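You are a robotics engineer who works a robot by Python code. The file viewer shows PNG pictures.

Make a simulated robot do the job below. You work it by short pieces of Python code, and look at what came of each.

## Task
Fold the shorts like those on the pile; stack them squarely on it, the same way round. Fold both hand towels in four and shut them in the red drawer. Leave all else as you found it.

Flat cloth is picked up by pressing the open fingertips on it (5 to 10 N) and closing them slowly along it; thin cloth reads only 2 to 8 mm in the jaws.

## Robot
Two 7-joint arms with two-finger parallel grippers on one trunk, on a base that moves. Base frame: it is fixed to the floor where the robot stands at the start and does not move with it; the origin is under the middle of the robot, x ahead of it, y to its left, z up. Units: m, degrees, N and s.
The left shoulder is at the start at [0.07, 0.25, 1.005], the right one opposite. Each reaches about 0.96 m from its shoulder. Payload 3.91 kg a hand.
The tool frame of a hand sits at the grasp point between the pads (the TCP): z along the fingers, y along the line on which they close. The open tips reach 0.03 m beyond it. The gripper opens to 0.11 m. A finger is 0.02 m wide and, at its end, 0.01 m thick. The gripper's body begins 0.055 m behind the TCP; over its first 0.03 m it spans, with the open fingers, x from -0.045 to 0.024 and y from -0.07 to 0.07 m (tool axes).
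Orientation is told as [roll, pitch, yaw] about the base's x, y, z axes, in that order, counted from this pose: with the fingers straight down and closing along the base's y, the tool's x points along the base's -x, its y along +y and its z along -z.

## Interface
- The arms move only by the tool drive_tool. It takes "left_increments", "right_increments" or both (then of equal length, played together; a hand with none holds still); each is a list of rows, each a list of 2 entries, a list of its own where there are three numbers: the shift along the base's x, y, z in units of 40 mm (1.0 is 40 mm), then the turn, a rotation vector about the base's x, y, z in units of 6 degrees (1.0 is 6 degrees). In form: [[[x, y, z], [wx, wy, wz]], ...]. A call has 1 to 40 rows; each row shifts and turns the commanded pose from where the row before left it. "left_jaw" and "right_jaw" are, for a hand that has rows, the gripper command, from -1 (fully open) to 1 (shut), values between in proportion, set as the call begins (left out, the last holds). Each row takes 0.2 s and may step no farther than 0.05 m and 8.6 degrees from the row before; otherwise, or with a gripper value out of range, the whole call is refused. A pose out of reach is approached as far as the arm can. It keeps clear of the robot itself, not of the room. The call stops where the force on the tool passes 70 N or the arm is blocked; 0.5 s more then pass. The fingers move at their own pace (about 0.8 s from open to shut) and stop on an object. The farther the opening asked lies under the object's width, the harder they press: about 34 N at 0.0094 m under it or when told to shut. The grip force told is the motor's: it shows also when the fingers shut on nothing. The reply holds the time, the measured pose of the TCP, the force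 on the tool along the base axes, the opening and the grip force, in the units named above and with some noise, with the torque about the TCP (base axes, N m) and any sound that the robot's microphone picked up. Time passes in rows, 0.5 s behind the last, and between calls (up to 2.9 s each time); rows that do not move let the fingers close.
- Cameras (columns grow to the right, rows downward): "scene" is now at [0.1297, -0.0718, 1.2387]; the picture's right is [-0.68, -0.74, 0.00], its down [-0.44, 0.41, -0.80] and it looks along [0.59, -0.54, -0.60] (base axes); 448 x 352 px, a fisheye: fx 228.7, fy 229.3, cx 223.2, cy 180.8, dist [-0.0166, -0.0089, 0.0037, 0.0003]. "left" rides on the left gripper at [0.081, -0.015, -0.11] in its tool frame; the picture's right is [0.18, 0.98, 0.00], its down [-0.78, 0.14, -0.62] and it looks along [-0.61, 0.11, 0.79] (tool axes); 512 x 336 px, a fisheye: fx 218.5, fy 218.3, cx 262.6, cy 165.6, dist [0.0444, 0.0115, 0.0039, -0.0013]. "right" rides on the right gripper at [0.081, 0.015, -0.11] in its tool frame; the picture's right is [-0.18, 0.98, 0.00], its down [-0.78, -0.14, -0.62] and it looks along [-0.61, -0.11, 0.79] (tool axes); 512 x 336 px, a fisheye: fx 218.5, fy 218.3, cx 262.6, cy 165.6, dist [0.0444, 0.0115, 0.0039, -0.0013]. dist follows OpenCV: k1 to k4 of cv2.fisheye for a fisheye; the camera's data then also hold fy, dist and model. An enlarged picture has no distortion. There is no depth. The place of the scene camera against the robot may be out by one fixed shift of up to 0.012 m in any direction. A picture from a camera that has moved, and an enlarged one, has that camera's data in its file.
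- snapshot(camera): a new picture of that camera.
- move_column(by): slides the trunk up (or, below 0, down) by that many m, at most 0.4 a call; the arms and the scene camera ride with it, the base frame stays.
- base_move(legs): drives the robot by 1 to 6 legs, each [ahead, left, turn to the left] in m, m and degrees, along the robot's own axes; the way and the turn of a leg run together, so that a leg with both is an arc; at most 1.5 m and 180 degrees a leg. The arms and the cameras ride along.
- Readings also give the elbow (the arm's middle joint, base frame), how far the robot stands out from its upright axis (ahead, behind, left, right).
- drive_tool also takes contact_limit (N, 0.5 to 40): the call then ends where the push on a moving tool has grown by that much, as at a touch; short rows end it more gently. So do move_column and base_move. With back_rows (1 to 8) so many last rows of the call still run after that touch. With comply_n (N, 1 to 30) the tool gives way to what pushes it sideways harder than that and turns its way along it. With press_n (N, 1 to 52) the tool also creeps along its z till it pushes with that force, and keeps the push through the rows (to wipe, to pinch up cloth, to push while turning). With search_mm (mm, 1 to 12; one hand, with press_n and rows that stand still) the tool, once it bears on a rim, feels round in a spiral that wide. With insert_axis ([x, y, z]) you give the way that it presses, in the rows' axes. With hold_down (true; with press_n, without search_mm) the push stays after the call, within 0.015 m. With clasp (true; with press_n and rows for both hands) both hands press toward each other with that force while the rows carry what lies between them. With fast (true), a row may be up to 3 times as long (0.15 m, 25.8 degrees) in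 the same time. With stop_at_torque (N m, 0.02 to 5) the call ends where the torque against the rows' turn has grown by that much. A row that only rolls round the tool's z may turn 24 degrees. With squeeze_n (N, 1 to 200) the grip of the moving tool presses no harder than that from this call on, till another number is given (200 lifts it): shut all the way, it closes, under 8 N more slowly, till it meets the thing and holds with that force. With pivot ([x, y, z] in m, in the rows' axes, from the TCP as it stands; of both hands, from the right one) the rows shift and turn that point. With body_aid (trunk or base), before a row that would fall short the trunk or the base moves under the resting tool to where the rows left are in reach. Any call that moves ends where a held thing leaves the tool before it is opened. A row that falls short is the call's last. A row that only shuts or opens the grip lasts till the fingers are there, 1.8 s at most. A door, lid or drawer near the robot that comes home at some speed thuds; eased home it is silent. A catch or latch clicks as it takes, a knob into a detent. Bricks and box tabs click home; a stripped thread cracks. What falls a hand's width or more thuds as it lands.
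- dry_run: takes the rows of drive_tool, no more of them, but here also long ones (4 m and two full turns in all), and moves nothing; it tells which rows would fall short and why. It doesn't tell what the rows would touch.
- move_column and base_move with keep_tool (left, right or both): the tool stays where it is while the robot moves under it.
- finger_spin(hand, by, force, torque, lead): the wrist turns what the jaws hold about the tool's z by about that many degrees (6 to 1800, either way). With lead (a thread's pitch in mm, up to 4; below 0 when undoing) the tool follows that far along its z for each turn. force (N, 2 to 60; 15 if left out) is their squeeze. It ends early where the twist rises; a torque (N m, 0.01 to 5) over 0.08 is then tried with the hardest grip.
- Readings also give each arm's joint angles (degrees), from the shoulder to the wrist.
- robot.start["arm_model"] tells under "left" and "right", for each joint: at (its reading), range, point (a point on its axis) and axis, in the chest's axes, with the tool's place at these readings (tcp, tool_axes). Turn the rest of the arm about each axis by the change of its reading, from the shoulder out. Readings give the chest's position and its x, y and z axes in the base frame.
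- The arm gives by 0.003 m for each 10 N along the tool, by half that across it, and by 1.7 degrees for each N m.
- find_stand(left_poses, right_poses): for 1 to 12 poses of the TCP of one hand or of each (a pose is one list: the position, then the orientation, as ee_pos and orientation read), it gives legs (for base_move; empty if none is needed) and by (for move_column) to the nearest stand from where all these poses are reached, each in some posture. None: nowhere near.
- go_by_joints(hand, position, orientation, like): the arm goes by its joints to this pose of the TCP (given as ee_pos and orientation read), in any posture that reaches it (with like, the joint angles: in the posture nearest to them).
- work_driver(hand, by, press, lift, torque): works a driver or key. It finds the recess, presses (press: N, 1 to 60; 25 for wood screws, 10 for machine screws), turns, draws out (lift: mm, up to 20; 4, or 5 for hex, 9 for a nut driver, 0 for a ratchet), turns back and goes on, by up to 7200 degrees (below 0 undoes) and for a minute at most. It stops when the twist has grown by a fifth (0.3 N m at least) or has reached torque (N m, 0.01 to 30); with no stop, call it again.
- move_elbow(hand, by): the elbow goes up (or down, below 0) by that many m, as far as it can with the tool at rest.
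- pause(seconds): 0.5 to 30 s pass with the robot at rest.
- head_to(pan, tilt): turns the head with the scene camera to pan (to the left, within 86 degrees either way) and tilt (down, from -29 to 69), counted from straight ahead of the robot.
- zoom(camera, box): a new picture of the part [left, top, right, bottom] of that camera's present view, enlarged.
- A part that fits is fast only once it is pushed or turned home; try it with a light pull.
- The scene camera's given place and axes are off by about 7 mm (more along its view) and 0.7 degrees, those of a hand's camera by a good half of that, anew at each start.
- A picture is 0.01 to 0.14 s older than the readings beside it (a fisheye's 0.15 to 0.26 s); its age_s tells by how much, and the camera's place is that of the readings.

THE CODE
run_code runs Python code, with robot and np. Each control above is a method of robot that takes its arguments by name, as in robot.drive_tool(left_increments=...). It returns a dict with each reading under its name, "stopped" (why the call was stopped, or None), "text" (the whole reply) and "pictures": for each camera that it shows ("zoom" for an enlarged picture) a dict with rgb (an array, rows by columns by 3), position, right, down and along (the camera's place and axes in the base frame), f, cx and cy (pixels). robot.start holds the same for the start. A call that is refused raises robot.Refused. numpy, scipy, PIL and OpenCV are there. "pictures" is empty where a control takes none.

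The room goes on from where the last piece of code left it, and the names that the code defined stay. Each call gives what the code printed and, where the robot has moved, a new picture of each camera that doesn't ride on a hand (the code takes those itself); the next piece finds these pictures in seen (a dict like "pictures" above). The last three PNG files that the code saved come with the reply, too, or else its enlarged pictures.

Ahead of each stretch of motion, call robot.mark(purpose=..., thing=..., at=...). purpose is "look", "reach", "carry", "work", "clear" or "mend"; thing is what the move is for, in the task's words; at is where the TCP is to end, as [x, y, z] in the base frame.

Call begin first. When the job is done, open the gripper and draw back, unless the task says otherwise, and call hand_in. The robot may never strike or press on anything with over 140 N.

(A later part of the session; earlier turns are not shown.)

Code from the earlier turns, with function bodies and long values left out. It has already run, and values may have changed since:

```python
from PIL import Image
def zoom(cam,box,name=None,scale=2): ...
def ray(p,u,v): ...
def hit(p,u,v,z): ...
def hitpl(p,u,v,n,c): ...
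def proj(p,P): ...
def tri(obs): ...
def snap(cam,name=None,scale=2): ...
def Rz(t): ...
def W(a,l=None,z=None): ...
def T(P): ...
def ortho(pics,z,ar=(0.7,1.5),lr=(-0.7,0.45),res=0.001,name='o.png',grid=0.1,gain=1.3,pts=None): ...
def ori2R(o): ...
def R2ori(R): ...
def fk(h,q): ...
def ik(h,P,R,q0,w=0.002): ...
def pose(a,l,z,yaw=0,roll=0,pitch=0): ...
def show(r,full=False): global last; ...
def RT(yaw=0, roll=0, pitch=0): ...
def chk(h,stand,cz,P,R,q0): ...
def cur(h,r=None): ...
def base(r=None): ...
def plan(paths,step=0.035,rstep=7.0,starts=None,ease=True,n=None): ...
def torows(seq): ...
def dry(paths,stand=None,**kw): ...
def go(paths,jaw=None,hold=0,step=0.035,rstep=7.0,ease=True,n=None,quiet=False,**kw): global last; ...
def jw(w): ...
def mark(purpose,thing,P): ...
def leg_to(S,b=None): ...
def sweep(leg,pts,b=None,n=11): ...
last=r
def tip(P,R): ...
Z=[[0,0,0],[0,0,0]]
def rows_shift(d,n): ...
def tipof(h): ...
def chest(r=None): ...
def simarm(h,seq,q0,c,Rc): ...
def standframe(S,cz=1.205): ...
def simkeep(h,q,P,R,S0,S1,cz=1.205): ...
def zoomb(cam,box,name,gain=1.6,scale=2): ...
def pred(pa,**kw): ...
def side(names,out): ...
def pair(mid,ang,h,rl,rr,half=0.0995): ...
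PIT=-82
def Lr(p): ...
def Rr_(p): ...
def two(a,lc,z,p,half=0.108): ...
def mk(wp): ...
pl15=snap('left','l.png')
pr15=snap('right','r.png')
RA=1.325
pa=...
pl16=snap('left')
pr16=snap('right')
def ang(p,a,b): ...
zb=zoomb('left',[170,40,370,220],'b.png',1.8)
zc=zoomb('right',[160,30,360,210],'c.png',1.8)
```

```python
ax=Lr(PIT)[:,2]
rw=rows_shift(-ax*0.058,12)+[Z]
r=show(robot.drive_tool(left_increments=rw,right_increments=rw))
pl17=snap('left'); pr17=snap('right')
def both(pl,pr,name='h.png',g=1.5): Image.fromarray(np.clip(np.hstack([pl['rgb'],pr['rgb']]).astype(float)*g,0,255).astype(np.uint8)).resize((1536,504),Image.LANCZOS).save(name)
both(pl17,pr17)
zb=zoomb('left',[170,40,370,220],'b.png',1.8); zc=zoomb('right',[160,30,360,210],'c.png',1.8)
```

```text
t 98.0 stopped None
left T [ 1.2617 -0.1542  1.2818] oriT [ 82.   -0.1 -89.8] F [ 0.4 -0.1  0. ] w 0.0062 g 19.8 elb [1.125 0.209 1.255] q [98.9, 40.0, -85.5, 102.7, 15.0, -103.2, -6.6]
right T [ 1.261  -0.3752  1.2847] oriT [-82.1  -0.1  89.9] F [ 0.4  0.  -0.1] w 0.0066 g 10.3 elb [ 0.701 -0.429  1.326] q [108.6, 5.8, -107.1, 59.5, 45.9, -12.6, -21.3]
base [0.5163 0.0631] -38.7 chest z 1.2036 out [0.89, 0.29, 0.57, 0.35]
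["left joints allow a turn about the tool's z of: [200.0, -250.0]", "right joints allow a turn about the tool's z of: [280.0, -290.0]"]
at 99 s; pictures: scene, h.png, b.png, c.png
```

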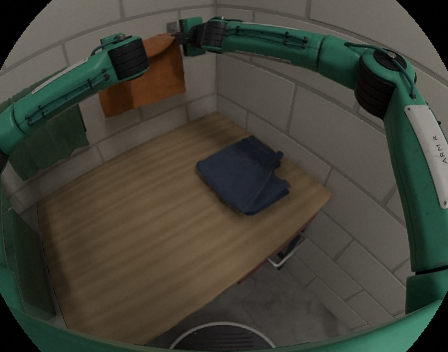

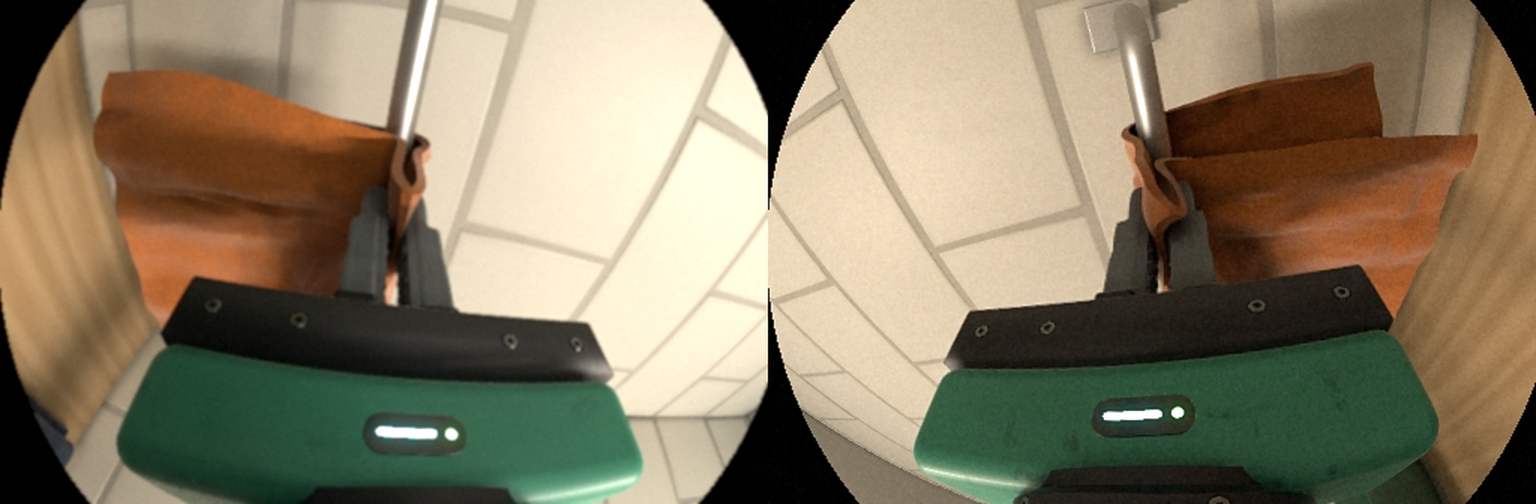

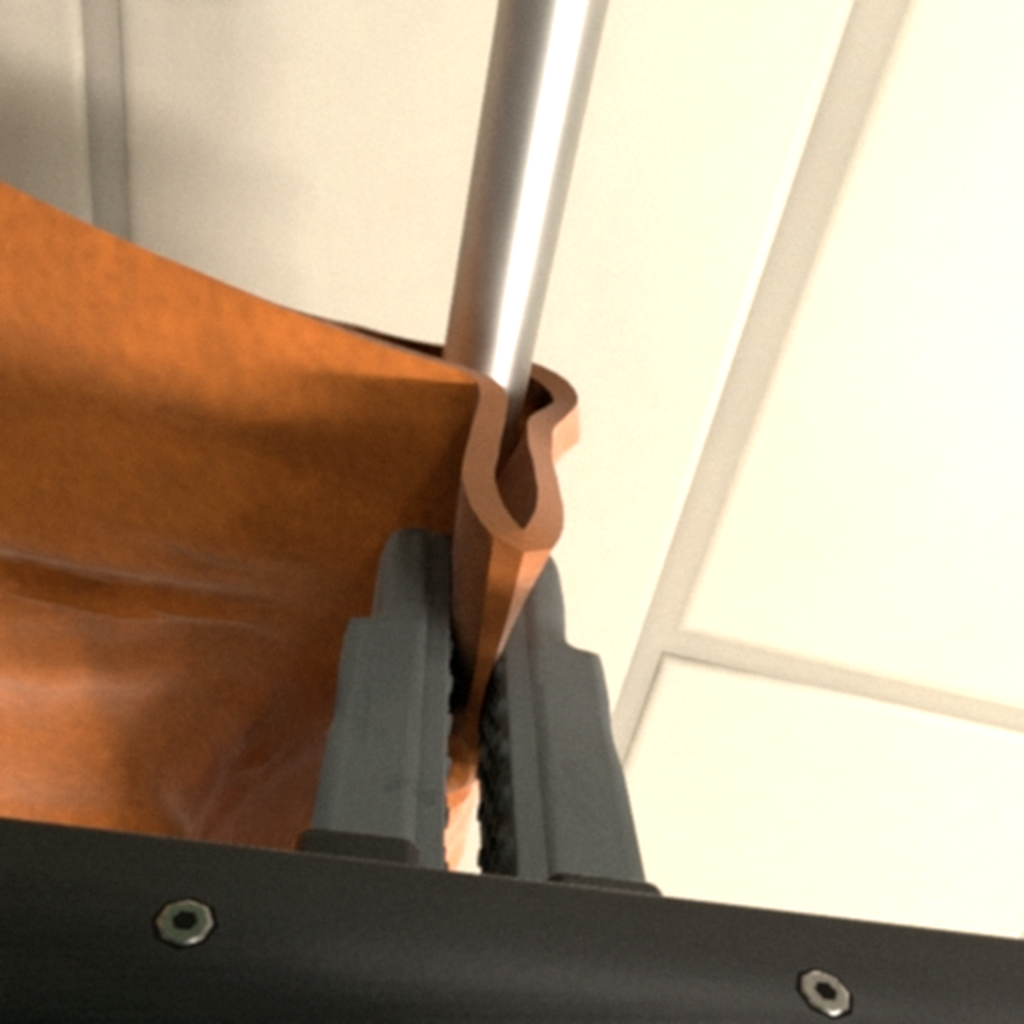

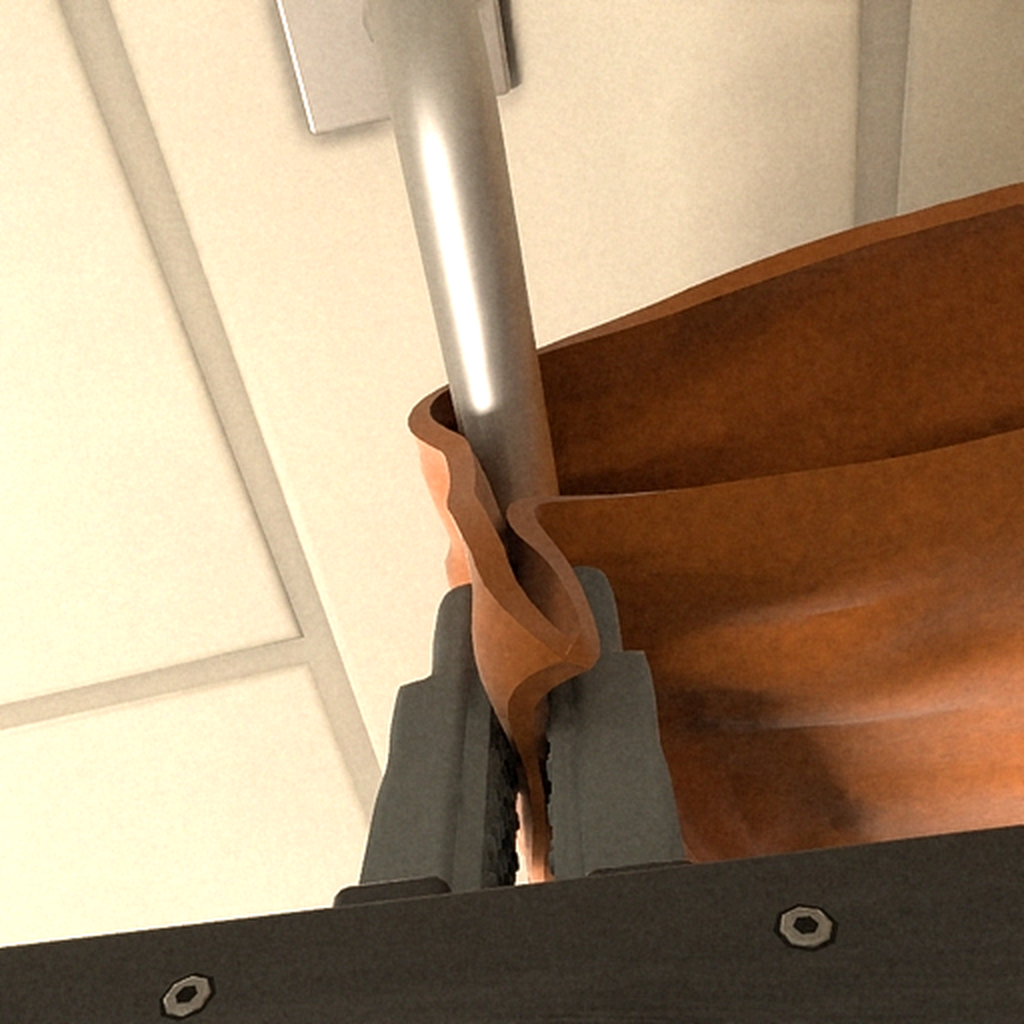

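```python
lc=-0.2645
wp=[two(1.275,lc,1.36,-80,0.112),two(1.245,lc+0.005,1.485,-76,0.114),two(1.20,-0.22,1.47,-72,0.115),two(1.18,-0.15,1.27,-60,0.115),two(1.19,-0.12,1.045,-47,0.115)]
pa=mk(wp); pred(pa,step=0.045,ease=False); d=dry(pa)
if 'every row' in d['text']:
    mark('carry','the orange hand towel',pa['right'][-1][0])
    r=go(pa,step=0.03,rstep=6,jaw={'left':1,'right':1},squeeze_n=25)
    pl18=snap('left'); pr18=snap('right'); both(pl18,pr18); p18=snap('scene','s.png',3)
```

```text
left err 0.000 elbow min [1.081 0.174 1.233] max [1.129 0.355 1.397] end [1.106 0.355 1.233] wrist end [ 1.029 -0.005  1.195] q [ 100.   61. -103.  129.   46.  -97.   15.]
right err 0.000 elbow min [ 0.634 -0.428  1.325] max [ 0.727 -0.393  1.448] end [ 0.727 -0.393  1.341] wrist end [ 1.029 -0.235  1.195] q [ 112.   -0. -121.   81.   72.  -31.  -26.]
dry 24 rows: every row is in reach
t 104.6 stopped None
left T [ 1.1677 -0.0046  1.065 ] oriT [ 47.1  -0.2 -89.8] F [ 0.1 -0.1 -0.1] w 0.0059 g 19.0 elb [1.099 0.351 1.272] q [110.3, 59.8, -115.1, 129.0, 48.0, -92.7, 19.4]
right T [ 1.1681 -0.2342  1.0654] oriT [-46.6   0.1  90.2] F [ 0.   0.  -0.4] w 0.0059 g 20.5 elb [ 0.732 -0.31   1.412] q [124.3, -11.2, -140.1, 81.1, -95.5, 13.8, 161.9]
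base [0.5163 0.0631] -38.7 chest z 1.2046 out [0.72, 0.29, 0.67, 0.32]
["left joints allow a turn about the tool's z of: [200.0, -160.0]", "right joints allow a turn about the tool's z of: [70.0, -330.0]"]
at 105 s; pictures: scene, h.png, s.png
```

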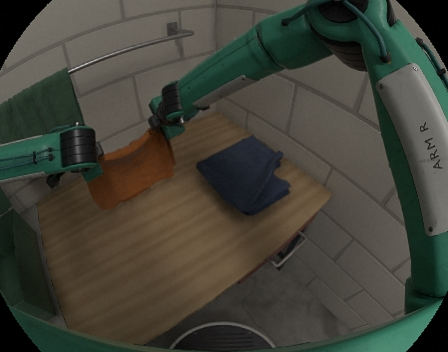

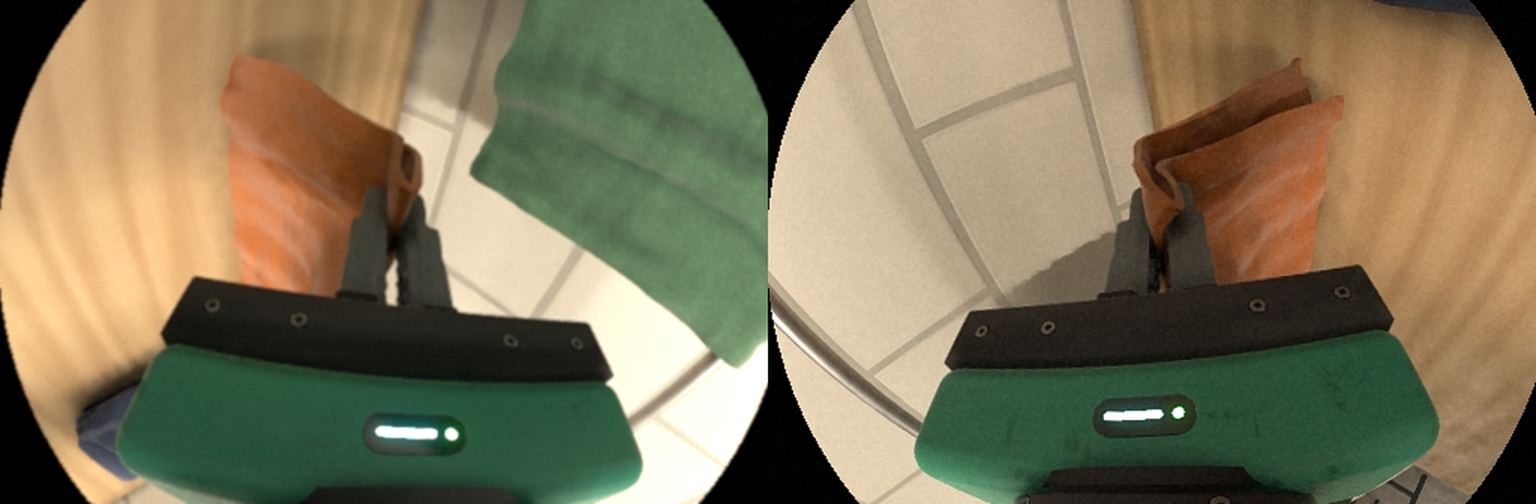

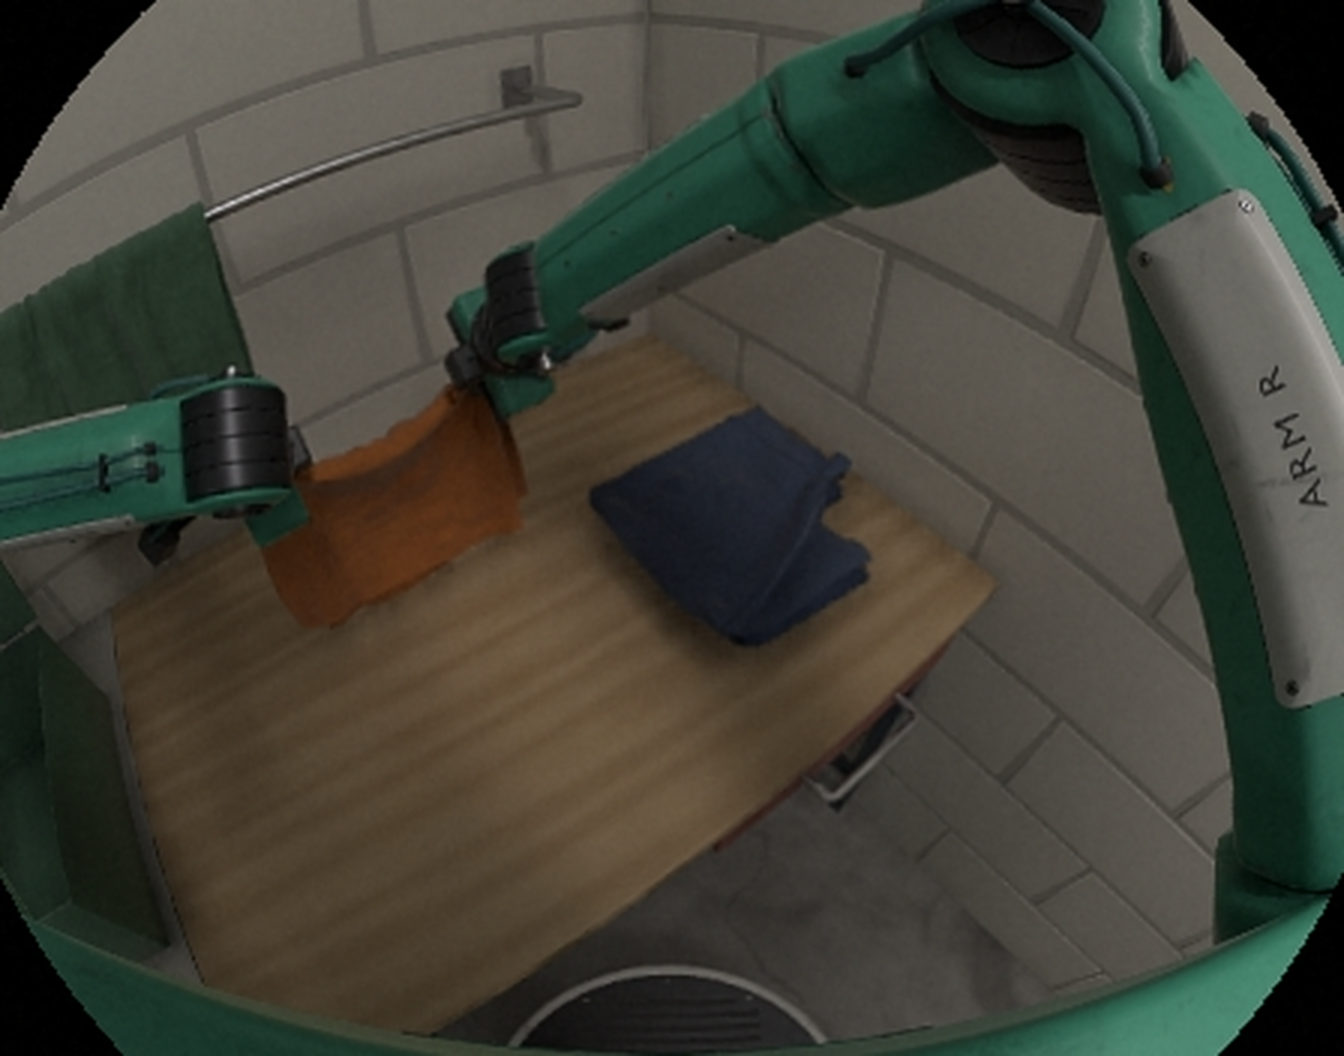

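```python
za=zoomb('scene',[80,115,190,220],'a.png',2.2)
for n,o in dict(front=[(pr18,1343/1.5-512,97/1.5),(p18,521/3,530/3)],back=[(pr18,1298/1.5-512,60/1.5),(p18,527/3,492/3)],frontL=[(pl18,238/1.5,57/1.5),(p18,303/3,627/3)]).items():
    X,e=tri(o); print(n,T(X),e)
wp=[two(1.175,-0.115,1.005,-47,0.119),two(1.08,-0.11,0.915,-46,0.119),two(0.975,-0.11,0.822,-45,0.119)]
pa=mk(wp); pred(pa,step=0.045,ease=False); d=dry(pa)
```

```text
front [ 1.1834 -0.2358  0.814 ] [0.002, 0.002]
back [ 1.224  -0.27    0.8272] [0.0016, 0.0016]
frontL [1.1869 0.0452 0.8555] [0.008, 0.008]
left err 0.000 elbow min [1.104 0.188 1.104] max [1.13 0.35 1.27] end [1.118 0.188 1.104] wrist end [0.82  0.009 0.978] q [  75.   35. -125.  137.   26. -112.   61.]
right err 0.000 elbow min [ 0.613 -0.509  1.105] max [ 0.737 -0.31   1.41 ] end [ 0.613 -0.509  1.105] wrist end [ 0.819 -0.229  0.978] q [  75.   24. -111.  112. -161.   53.  170.]
dry 11 rows: every row is in reach
at 106 s; pictures: scene, a.png
```

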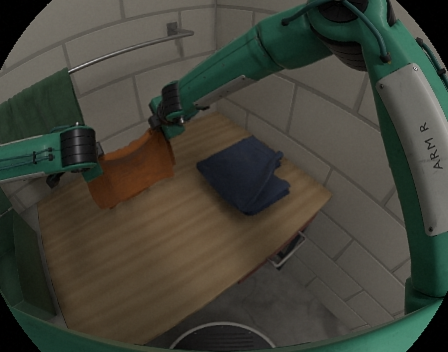

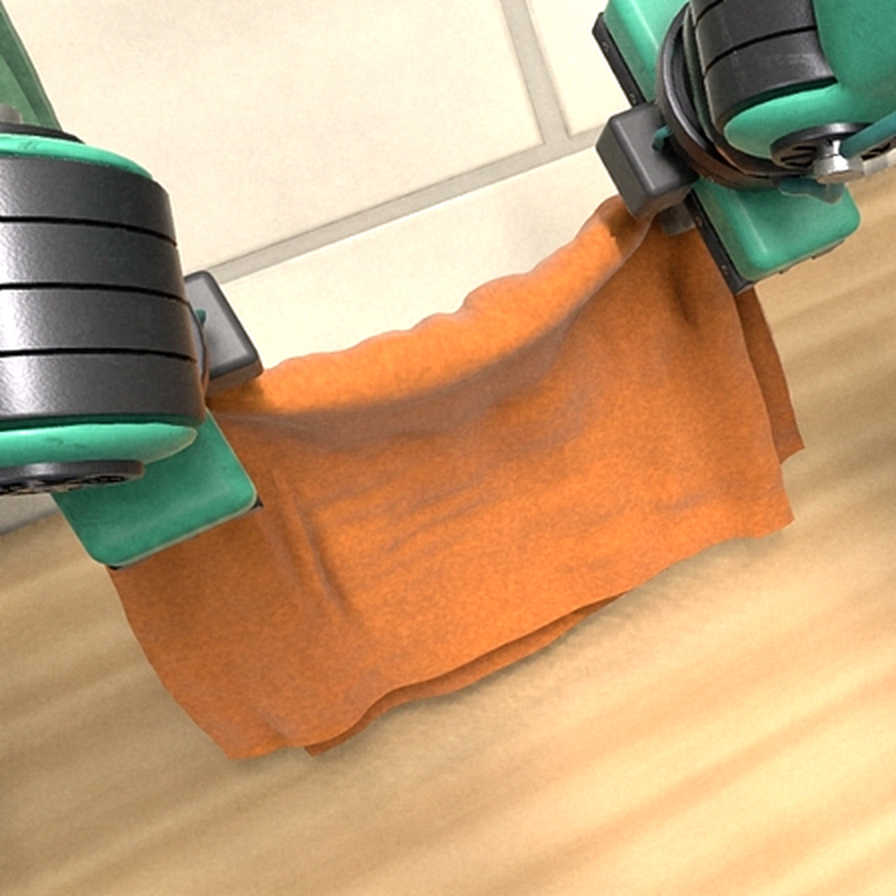

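```python
wp=[two(1.155,-0.117,1.028,-46,0.121),two(1.06,-0.115,0.925,-44,0.123),two(0.955,-0.115,0.822,-41,0.123)]
pa=mk(wp); pred(pa,step=0.045,ease=False); d=dry(pa)
if 'every row' in d['text']:
    mark('carry','the orange hand towel',pa['right'][-1][0])
    r=go(pa,step=0.025,rstep=6)
    pl19=snap('left'); pr19=snap('right'); both(pl19,pr19); p19=snap('scene','s.png',3)
```

```text
left err 0.000 elbow min [1.104 0.179 1.105] max [1.131 0.35  1.27 ] end [1.118 0.179 1.105] wrist end [0.811 0.008 0.988] q [  75.   34. -125.  138.   30. -110.   63.]
right err 0.000 elbow min [ 0.612 -0.517  1.129] max [ 0.737 -0.31   1.41 ] end [ 0.612 -0.517  1.129] wrist end [ 0.811 -0.238  0.988] q [  79.   25. -114.  114. -156.   53.  170.]
dry 11 rows: every row is in reach
t 109.0 stopped None
left T [0.9335 0.0074 0.8453] oriT [ 41.    0.1 -90.2] F [ 0.1 -4.5  0.4] w 0.0059 g 18.0 elb [1.114 0.177 1.109] q [75.6, 33.9, -125.3, 139.0, 29.7, -110.5, 63.1]
right T [ 0.9336 -0.2377  0.8464] oriT [-41.5  -0.2  90.1] F [0.3 4.2 0.7] w 0.0059 g 21.1 elb [ 0.578 -0.517  1.073] q [69.5, 27.5, -102.8, 115.0, -155.8, 57.6, 159.2]
base [0.5163 0.0631] -38.7 chest z 1.2045 out [0.54, 0.29, 0.54, 0.49]
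["left joints allow a turn about the tool's z of: [250.0, -120.0]", "right joints allow a turn about the tool's z of: [60.0, -360.0]"]
at 109 s; pictures: scene, h.png, s.png
```

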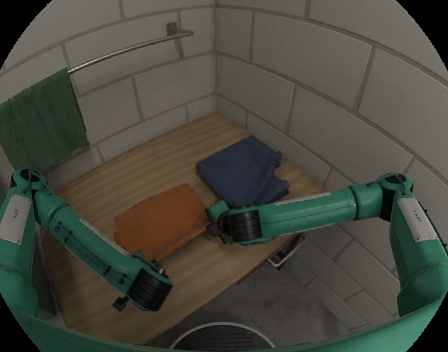

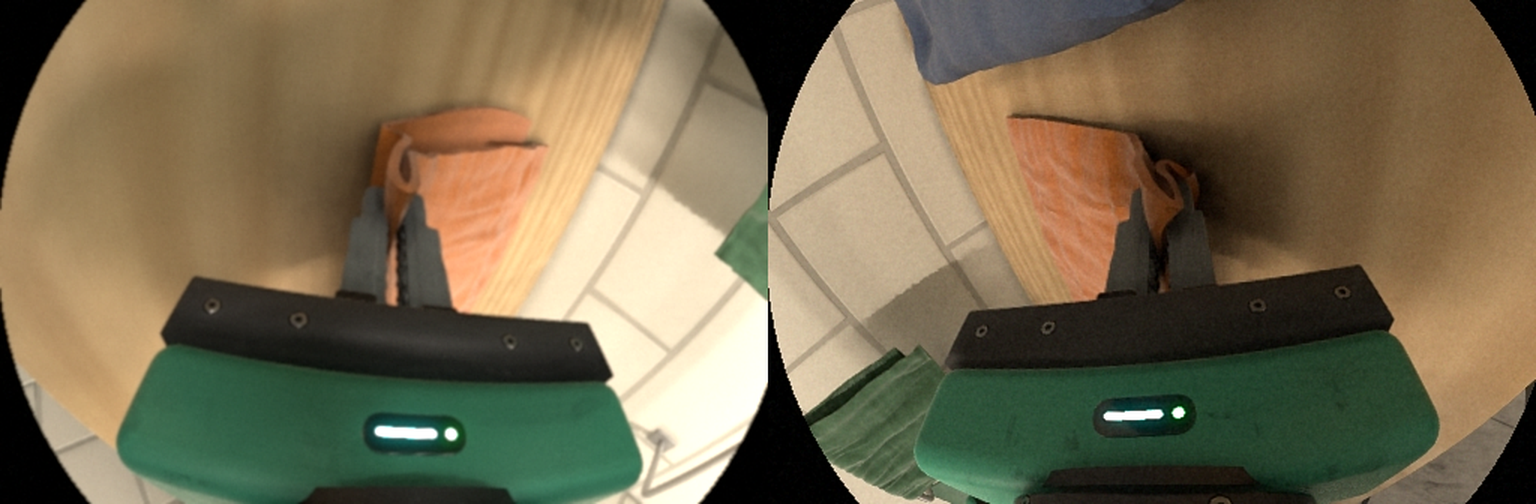

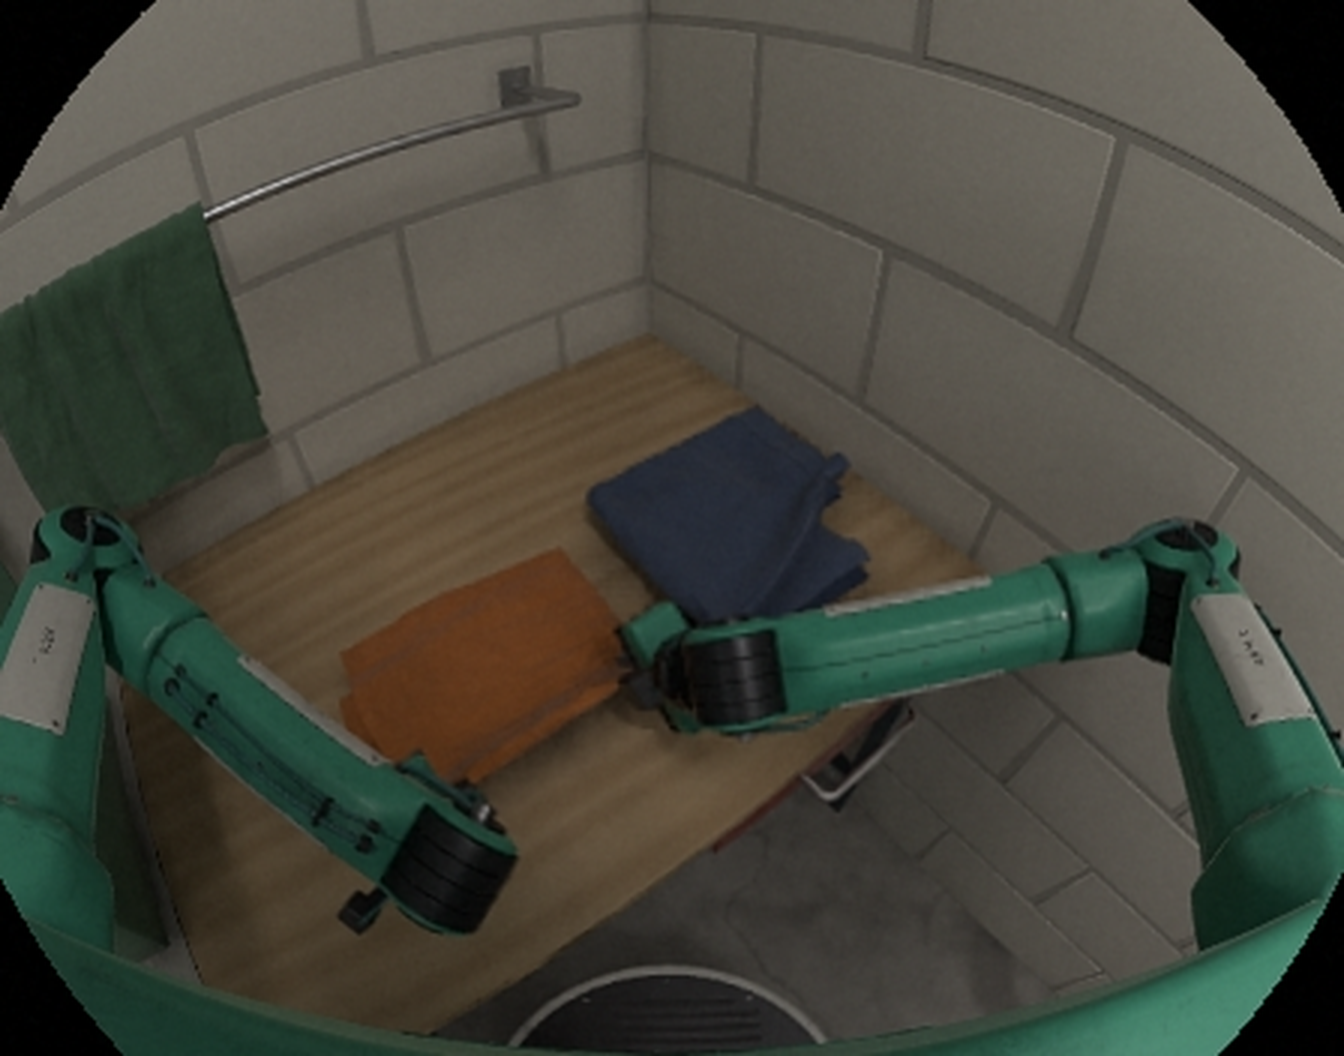

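```python
za=zoomb('scene',[100,165,220,275],'a.png',2.0)
zb=zoomb('left',[220,40,400,220],'b.png',1.4); zc=zoomb('right',[130,40,310,220],'c.png',1.4)
ortho([p19,za],0.805,name='o.png',ar=(0.85,1.3),lr=(-0.35,0.12),res=0.0006,gain=2.0,grid=0.05)
for n in ('a.png','b.png','o.png'): Image.open(n).save(n)
```

```text
at 109 s; pictures: a.png, b.png, o.png
```

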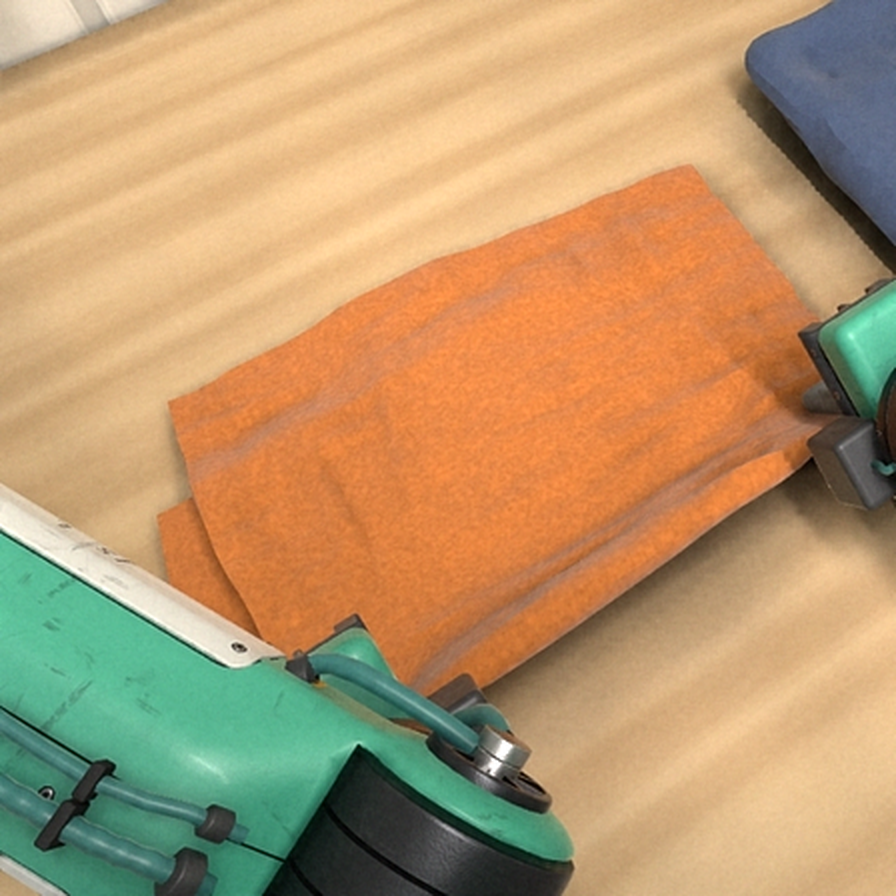

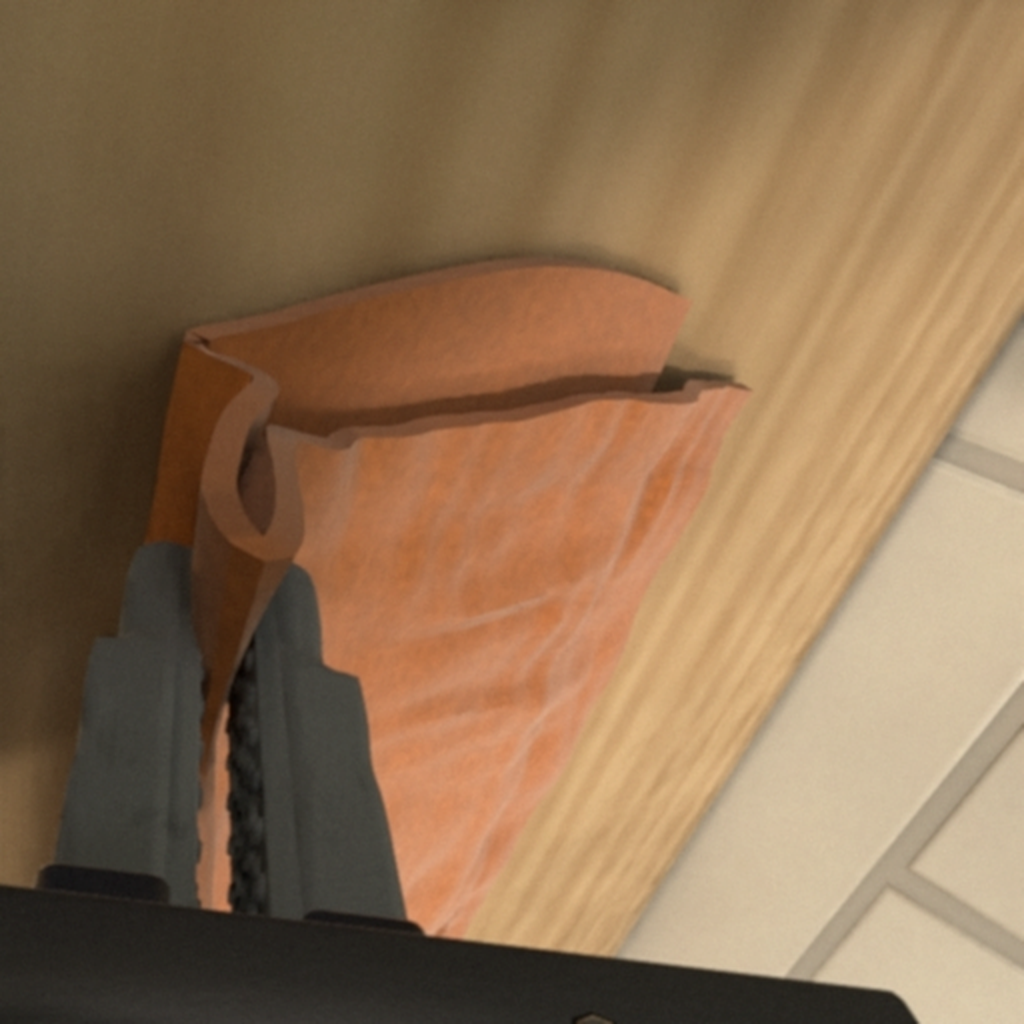

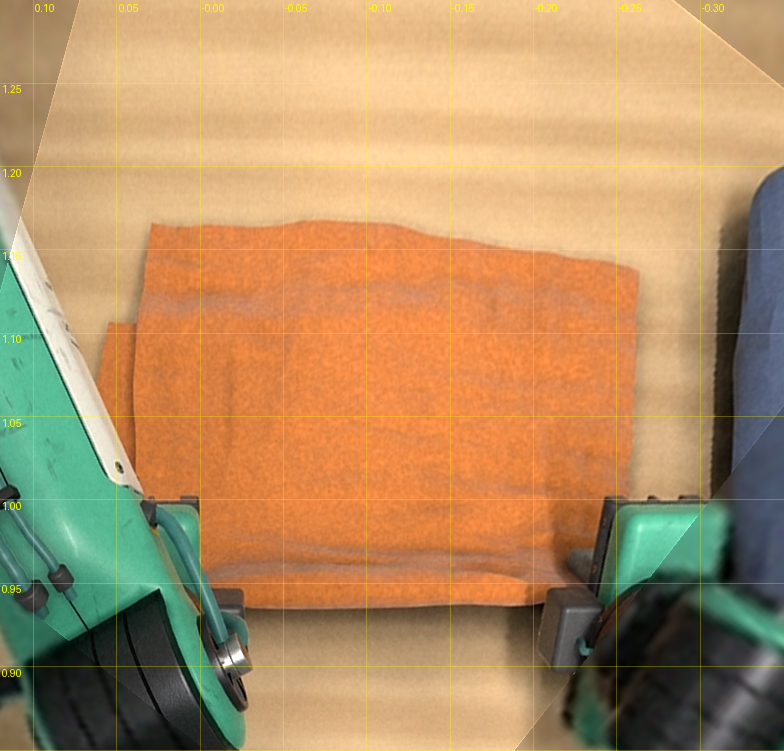

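```python
print('lower L corner',T(hit(zb,690/2,300/2,0.803)),'top L corner',T(hit(zb,751/2,389/2,0.805)),'top R corner',T(hit(pr19,1008/1.5-512,117/1.5,0.807)))
def lr(aL,zL,aR,zR,lc,pL,pR,d=0.240):
    half=0.5*np.sqrt(d*d-(aL-aR)**2-(zL-zR)**2)
    return tip((aL,lc+half,zL),Lr(pL)),tip((aR,lc-half,zR),Rr_(pR))
A0=0.84
up=[lr(0.985,0.93,0.985,0.93,-0.115,-28,-28),lr(0.96,1.05,0.96,1.06,-0.115,-2,-2),lr(A0,1.055,A0,1.07,-0.112,24,18)]
dn=[lr(A0+0.012,1.012,A0+0.004,1.035,-0.115,26,19),lr(A0,0.975,A0,1.002,-0.13,28,20),lr(A0+0.085,0.895,A0+0.10,0.908,-0.13,34,22),lr(A0+0.172,0.822,A0+0.198,0.82,-0.13,40,24)]
pred(mk(up),step=0.045,ease=False); pred(mk(up+dn),step=0.045,ease=False); d=dry(mk(up+dn))
```

```text
lower L corner [1.1208 0.039  0.803 ] top L corner [1.1845 0.0109 0.805 ] top R corner [ 1.1473 -0.2755  0.807 ]
left err 0.013 elbow min [1.108 0.176 1.108] max [1.129 0.345 1.249] end [1.114 0.328 1.232] wrist end [0.93  0.008 1.256] q [ 97.  57. -86. 141. 120. -80.  32.]
right err 0.000 elbow min [ 0.579 -0.517  1.073] max [ 0.677 -0.477  1.257] end [ 0.65  -0.497  1.257] wrist end [ 0.908 -0.232  1.279] q [ 98.  19. -87. 106. -68. 105. 141.]
left err 0.013 elbow min [1.105 0.176 1.108] max [1.129 0.348 1.25 ] end [1.106 0.331 1.125] wrist end [ 1.154 -0.011  0.99 ] q [ 71.  57. -97. 100. 116. -77. -17.]
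right err 0.000 elbow min [ 0.579 -0.517  1.073] max [ 0.778 -0.327  1.258] end [ 0.778 -0.327  1.118] wrist end [ 1.128 -0.249  1.021] q [  78.  -12. -102.   41.  -85.   98.  105.]
dry 25 rows: left hand would fall short: row 4, 5 (row 4: joint 4 at its end (1 is at the shoulder); short by 0.011 m and 1.0 degrees; another posture of the arm reaches the last pose; with body_aid the robot looks for a place from which the rows are in reach)
at 109 s; pictures: scene
```

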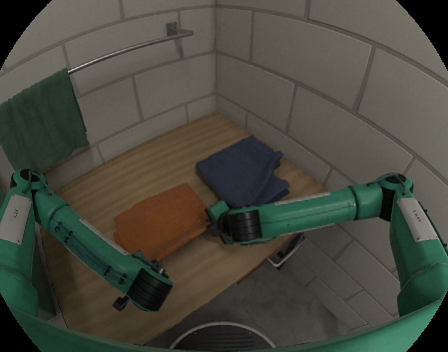

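```python
up=[lr(1.025,0.92,1.025,0.92,-0.12,-24,-26),lr(0.99,1.045,0.99,1.055,-0.12,4,0),lr(A0,1.055,A0,1.07,-0.115,27,18)]
dn=[lr(A0+0.012,1.012,A0+0.004,1.035,-0.118,28,19),lr(A0,0.975,A0,1.002,-0.132,30,20),lr(A0+0.085,0.895,A0+0.10,0.908,-0.132,35,22),lr(A0+0.172,0.822,A0+0.198,0.82,-0.132,40,24)]
d=dry(mk(up+dn))
if 'every row' in d['text']:
    mark('mend','the orange hand towel',up[-1][1][0])
    r=go(mk(up),step=0.028,rstep=6)
    robot.pause(seconds=0.5) if False else None
    pl20=snap('left'); pr20=snap('right'); both(pl20,pr20); p20=snap('scene','s.png',3)
```

```text
dry 26 rows: every row is in reach
t 113.4 stopped None
left T [0.8549 0.0051 1.0816] oriT [-26.9   0.  -90.2] F [-0.1 -1.   0. ] w 0.0059 g 18.6 elb [1.107 0.336 1.255] q [103.1, 58.2, -94.2, 140.4, 123.3, -76.1, 27.0]
right T [ 0.851  -0.2347  1.0982] oriT [18.4  0.4 89.8] F [-0.2  1.  -0.7] w 0.0055 g 21.0 elb [ 0.642 -0.49   1.306] q [105.4, 18.2, -95.8, 105.4, -63.0, 98.0, 138.0]
base [0.5163 0.0631] -38.7 chest z 1.2044 out [0.54, 0.29, 0.65, 0.42]
["left joints allow a turn about the tool's z of: [210.0, -170.0]", "right joints allow a turn about the tool's z of: [70.0, -310.0]"]
at 114 s; pictures: scene, h.png, s.png
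```

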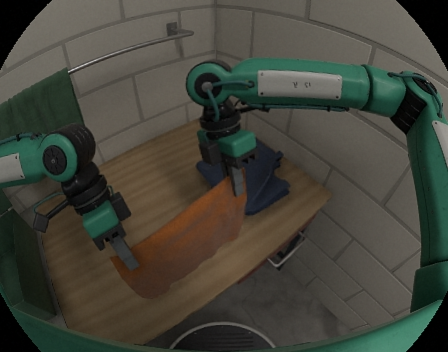

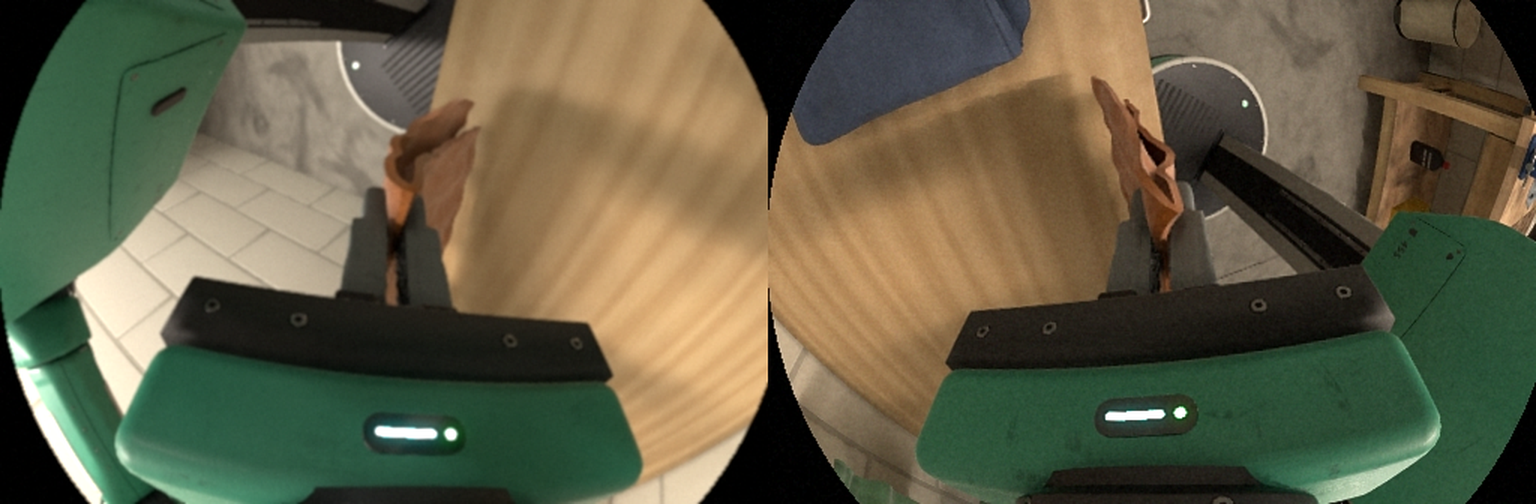

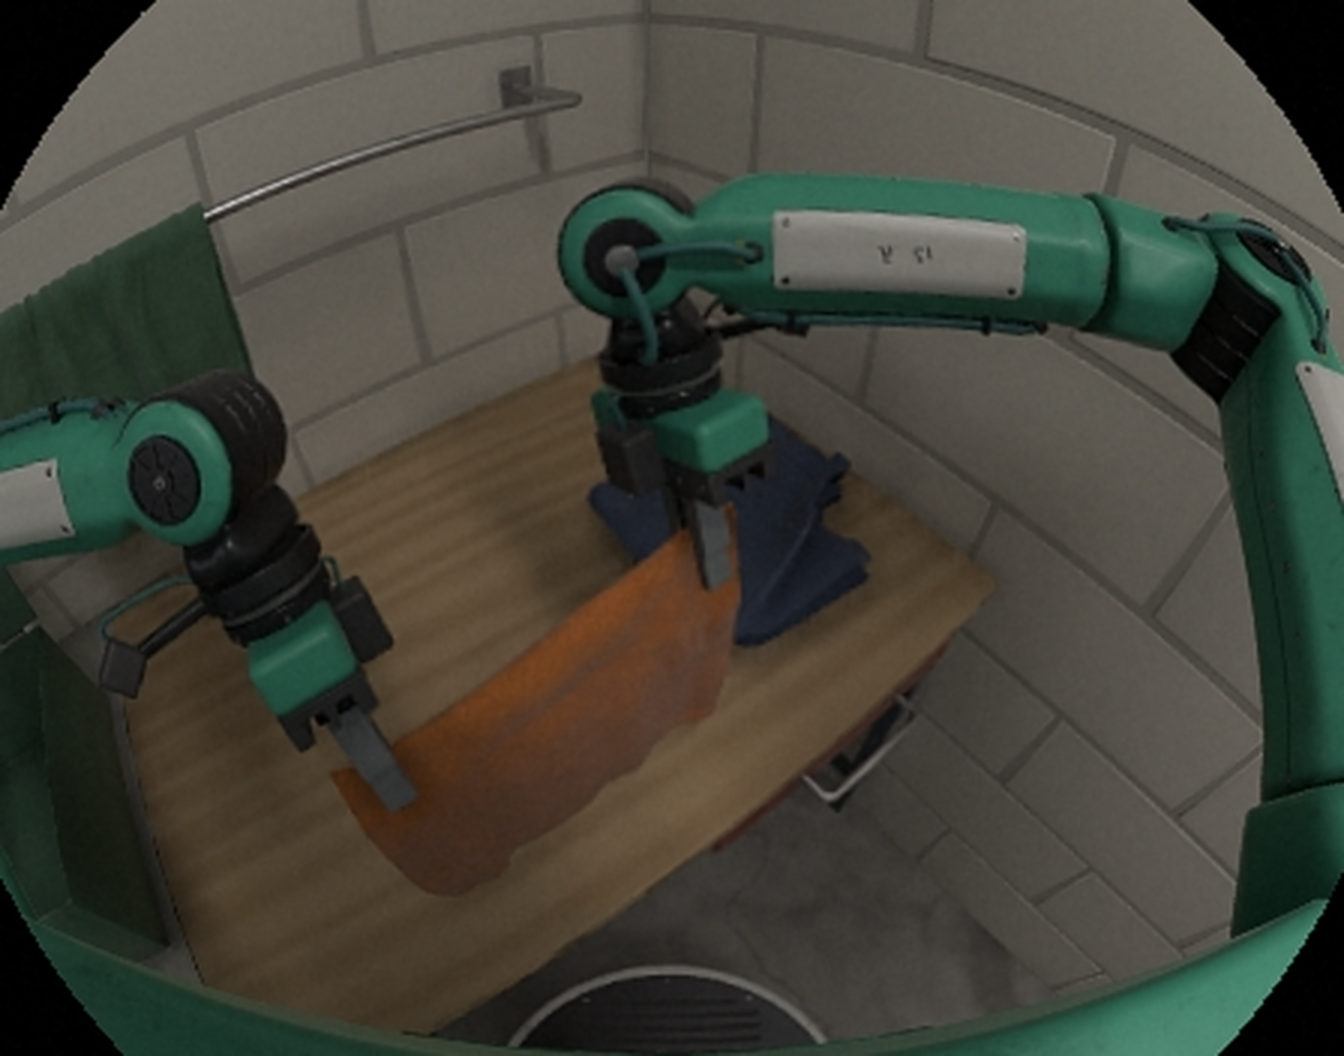

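```python
mark('mend','the orange hand towel',dn[-1][1][0])
r=go(mk(dn),step=0.018,rstep=6)
pl21=snap('left'); pr21=snap('right'); both(pl21,pr21); p21=snap('scene'); za=zoomb('scene',[115,185,265,325],'a.png',2.0)
ortho([p21,za],0.805,name='o.png',ar=(0.72,1.17),lr=(-0.35,0.12),res=0.0006,gain=2.0,grid=0.05)
```

```text
t 119.1 stopped None
left T [ 1.0316 -0.0126  0.8451] oriT [-39.9   0.  -89.8] F [-0.2 -0.2  0.1] w 0.0059 g 18.6 elb [1.11  0.323 1.149] q [77.9, 56.2, -106.0, 100.7, 119.2, -73.6, -18.2]
right T [ 1.0505 -0.2516  0.8472] oriT [23.7 -0.2 90.2] F [-0.5  0.5 -0.1] w 0.0055 g 20.9 elb [ 0.779 -0.332  1.135] q [80.8, -12.1, -108.5, 42.5, -77.4, 94.8, 105.6]
base [0.5163 0.0631] -38.7 chest z 1.2037 out [0.74, 0.29, 0.65, 0.32]
["left joints allow a turn about the tool's z of: [160.0, -200.0]", "right joints allow a turn about the tool's z of: [70.0, -270.0]"]
at 119 s; pictures: scene, h.png, a.png, o.png
```

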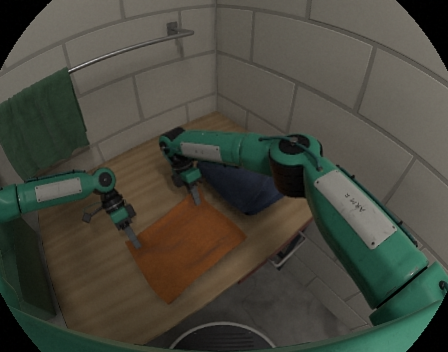

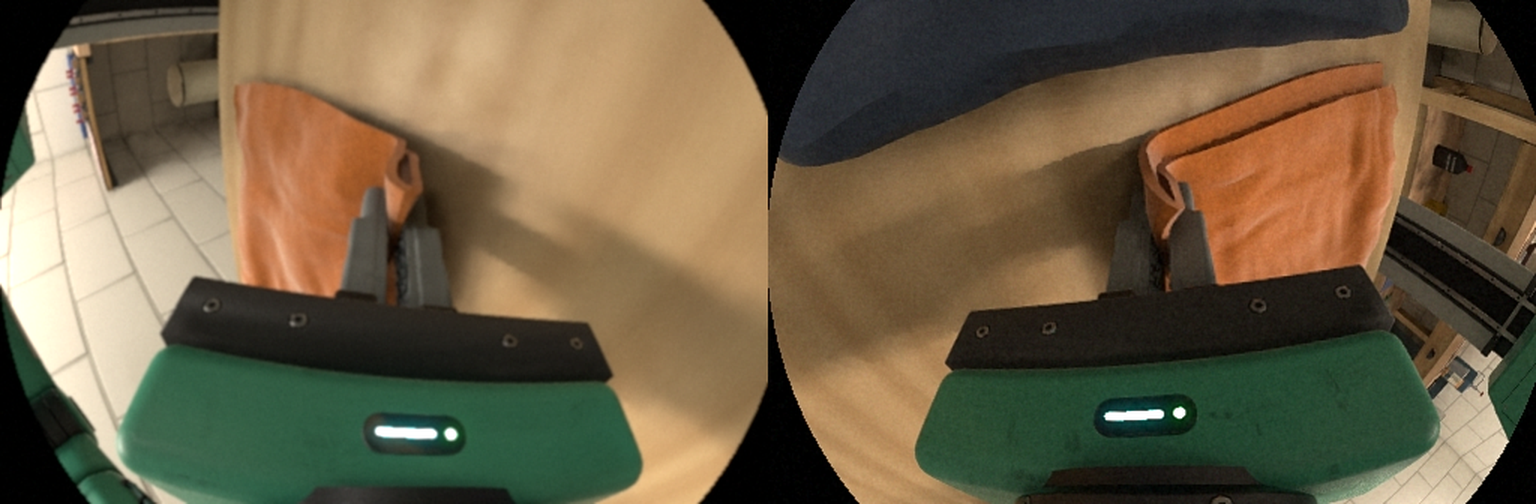

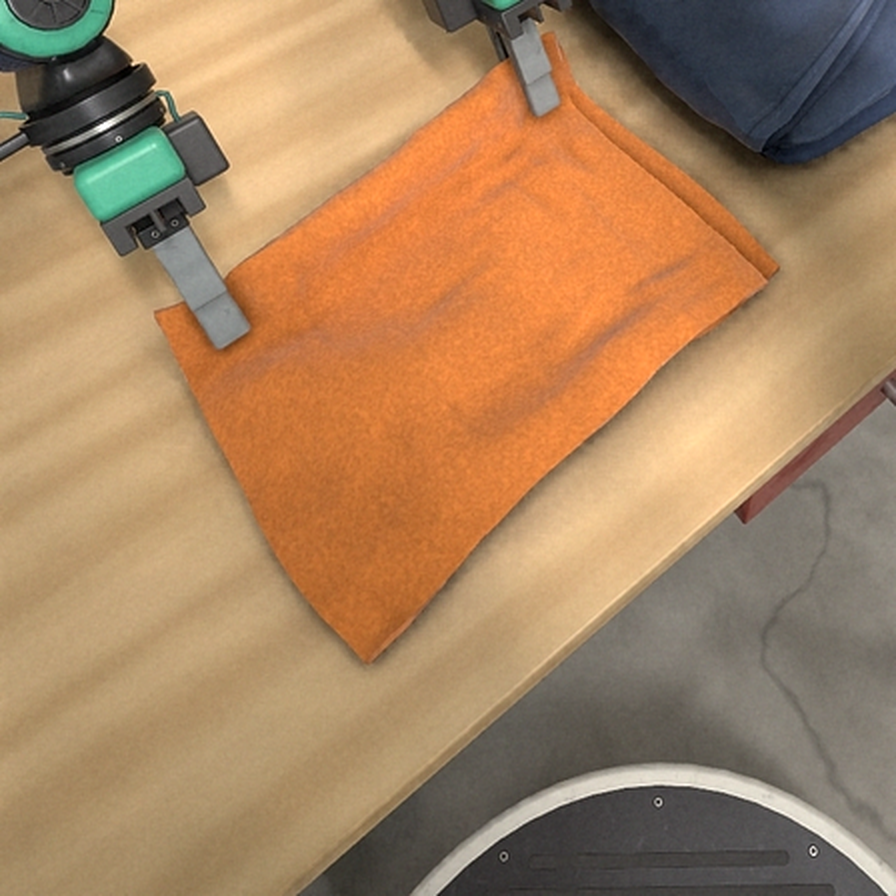

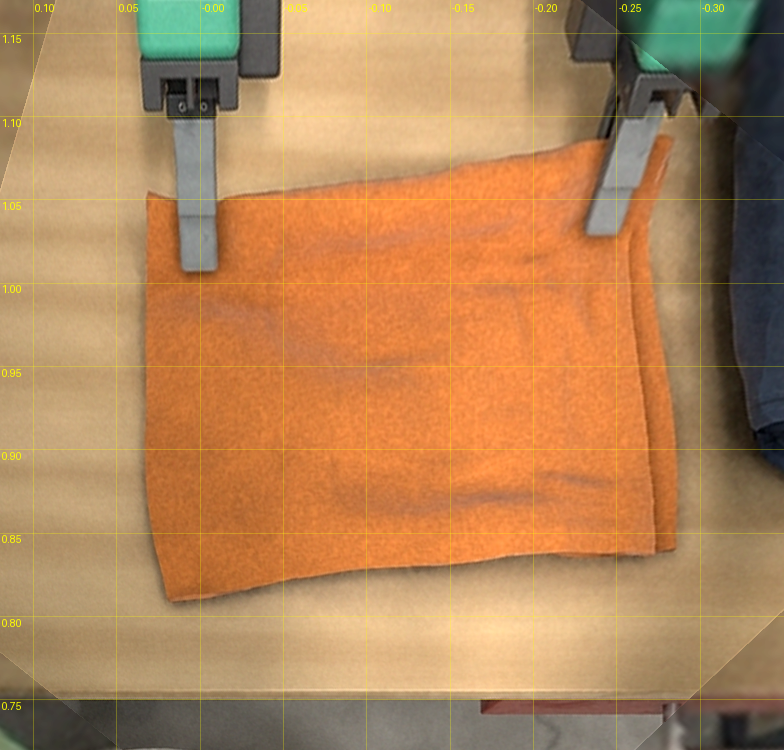

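```python
print(last['time'],tipof('left'),tipof('right'),last['left_width'],last['right_width'])
zb=zoomb('left',[145,35,295,185],'b.png',1.7)
zc=zoomb('right',[240,25,430,190],'c.png',1.7)
za2=zoomb('scene',[150,265,215,315],'a.png',2.2)
```

```text
119.1 [ 1.0123 -0.0127  0.8221] [ 1.0384 -0.2516  0.8197] 0.0059 0.0055
at 119 s; pictures: b.png, c.png, a.png
```

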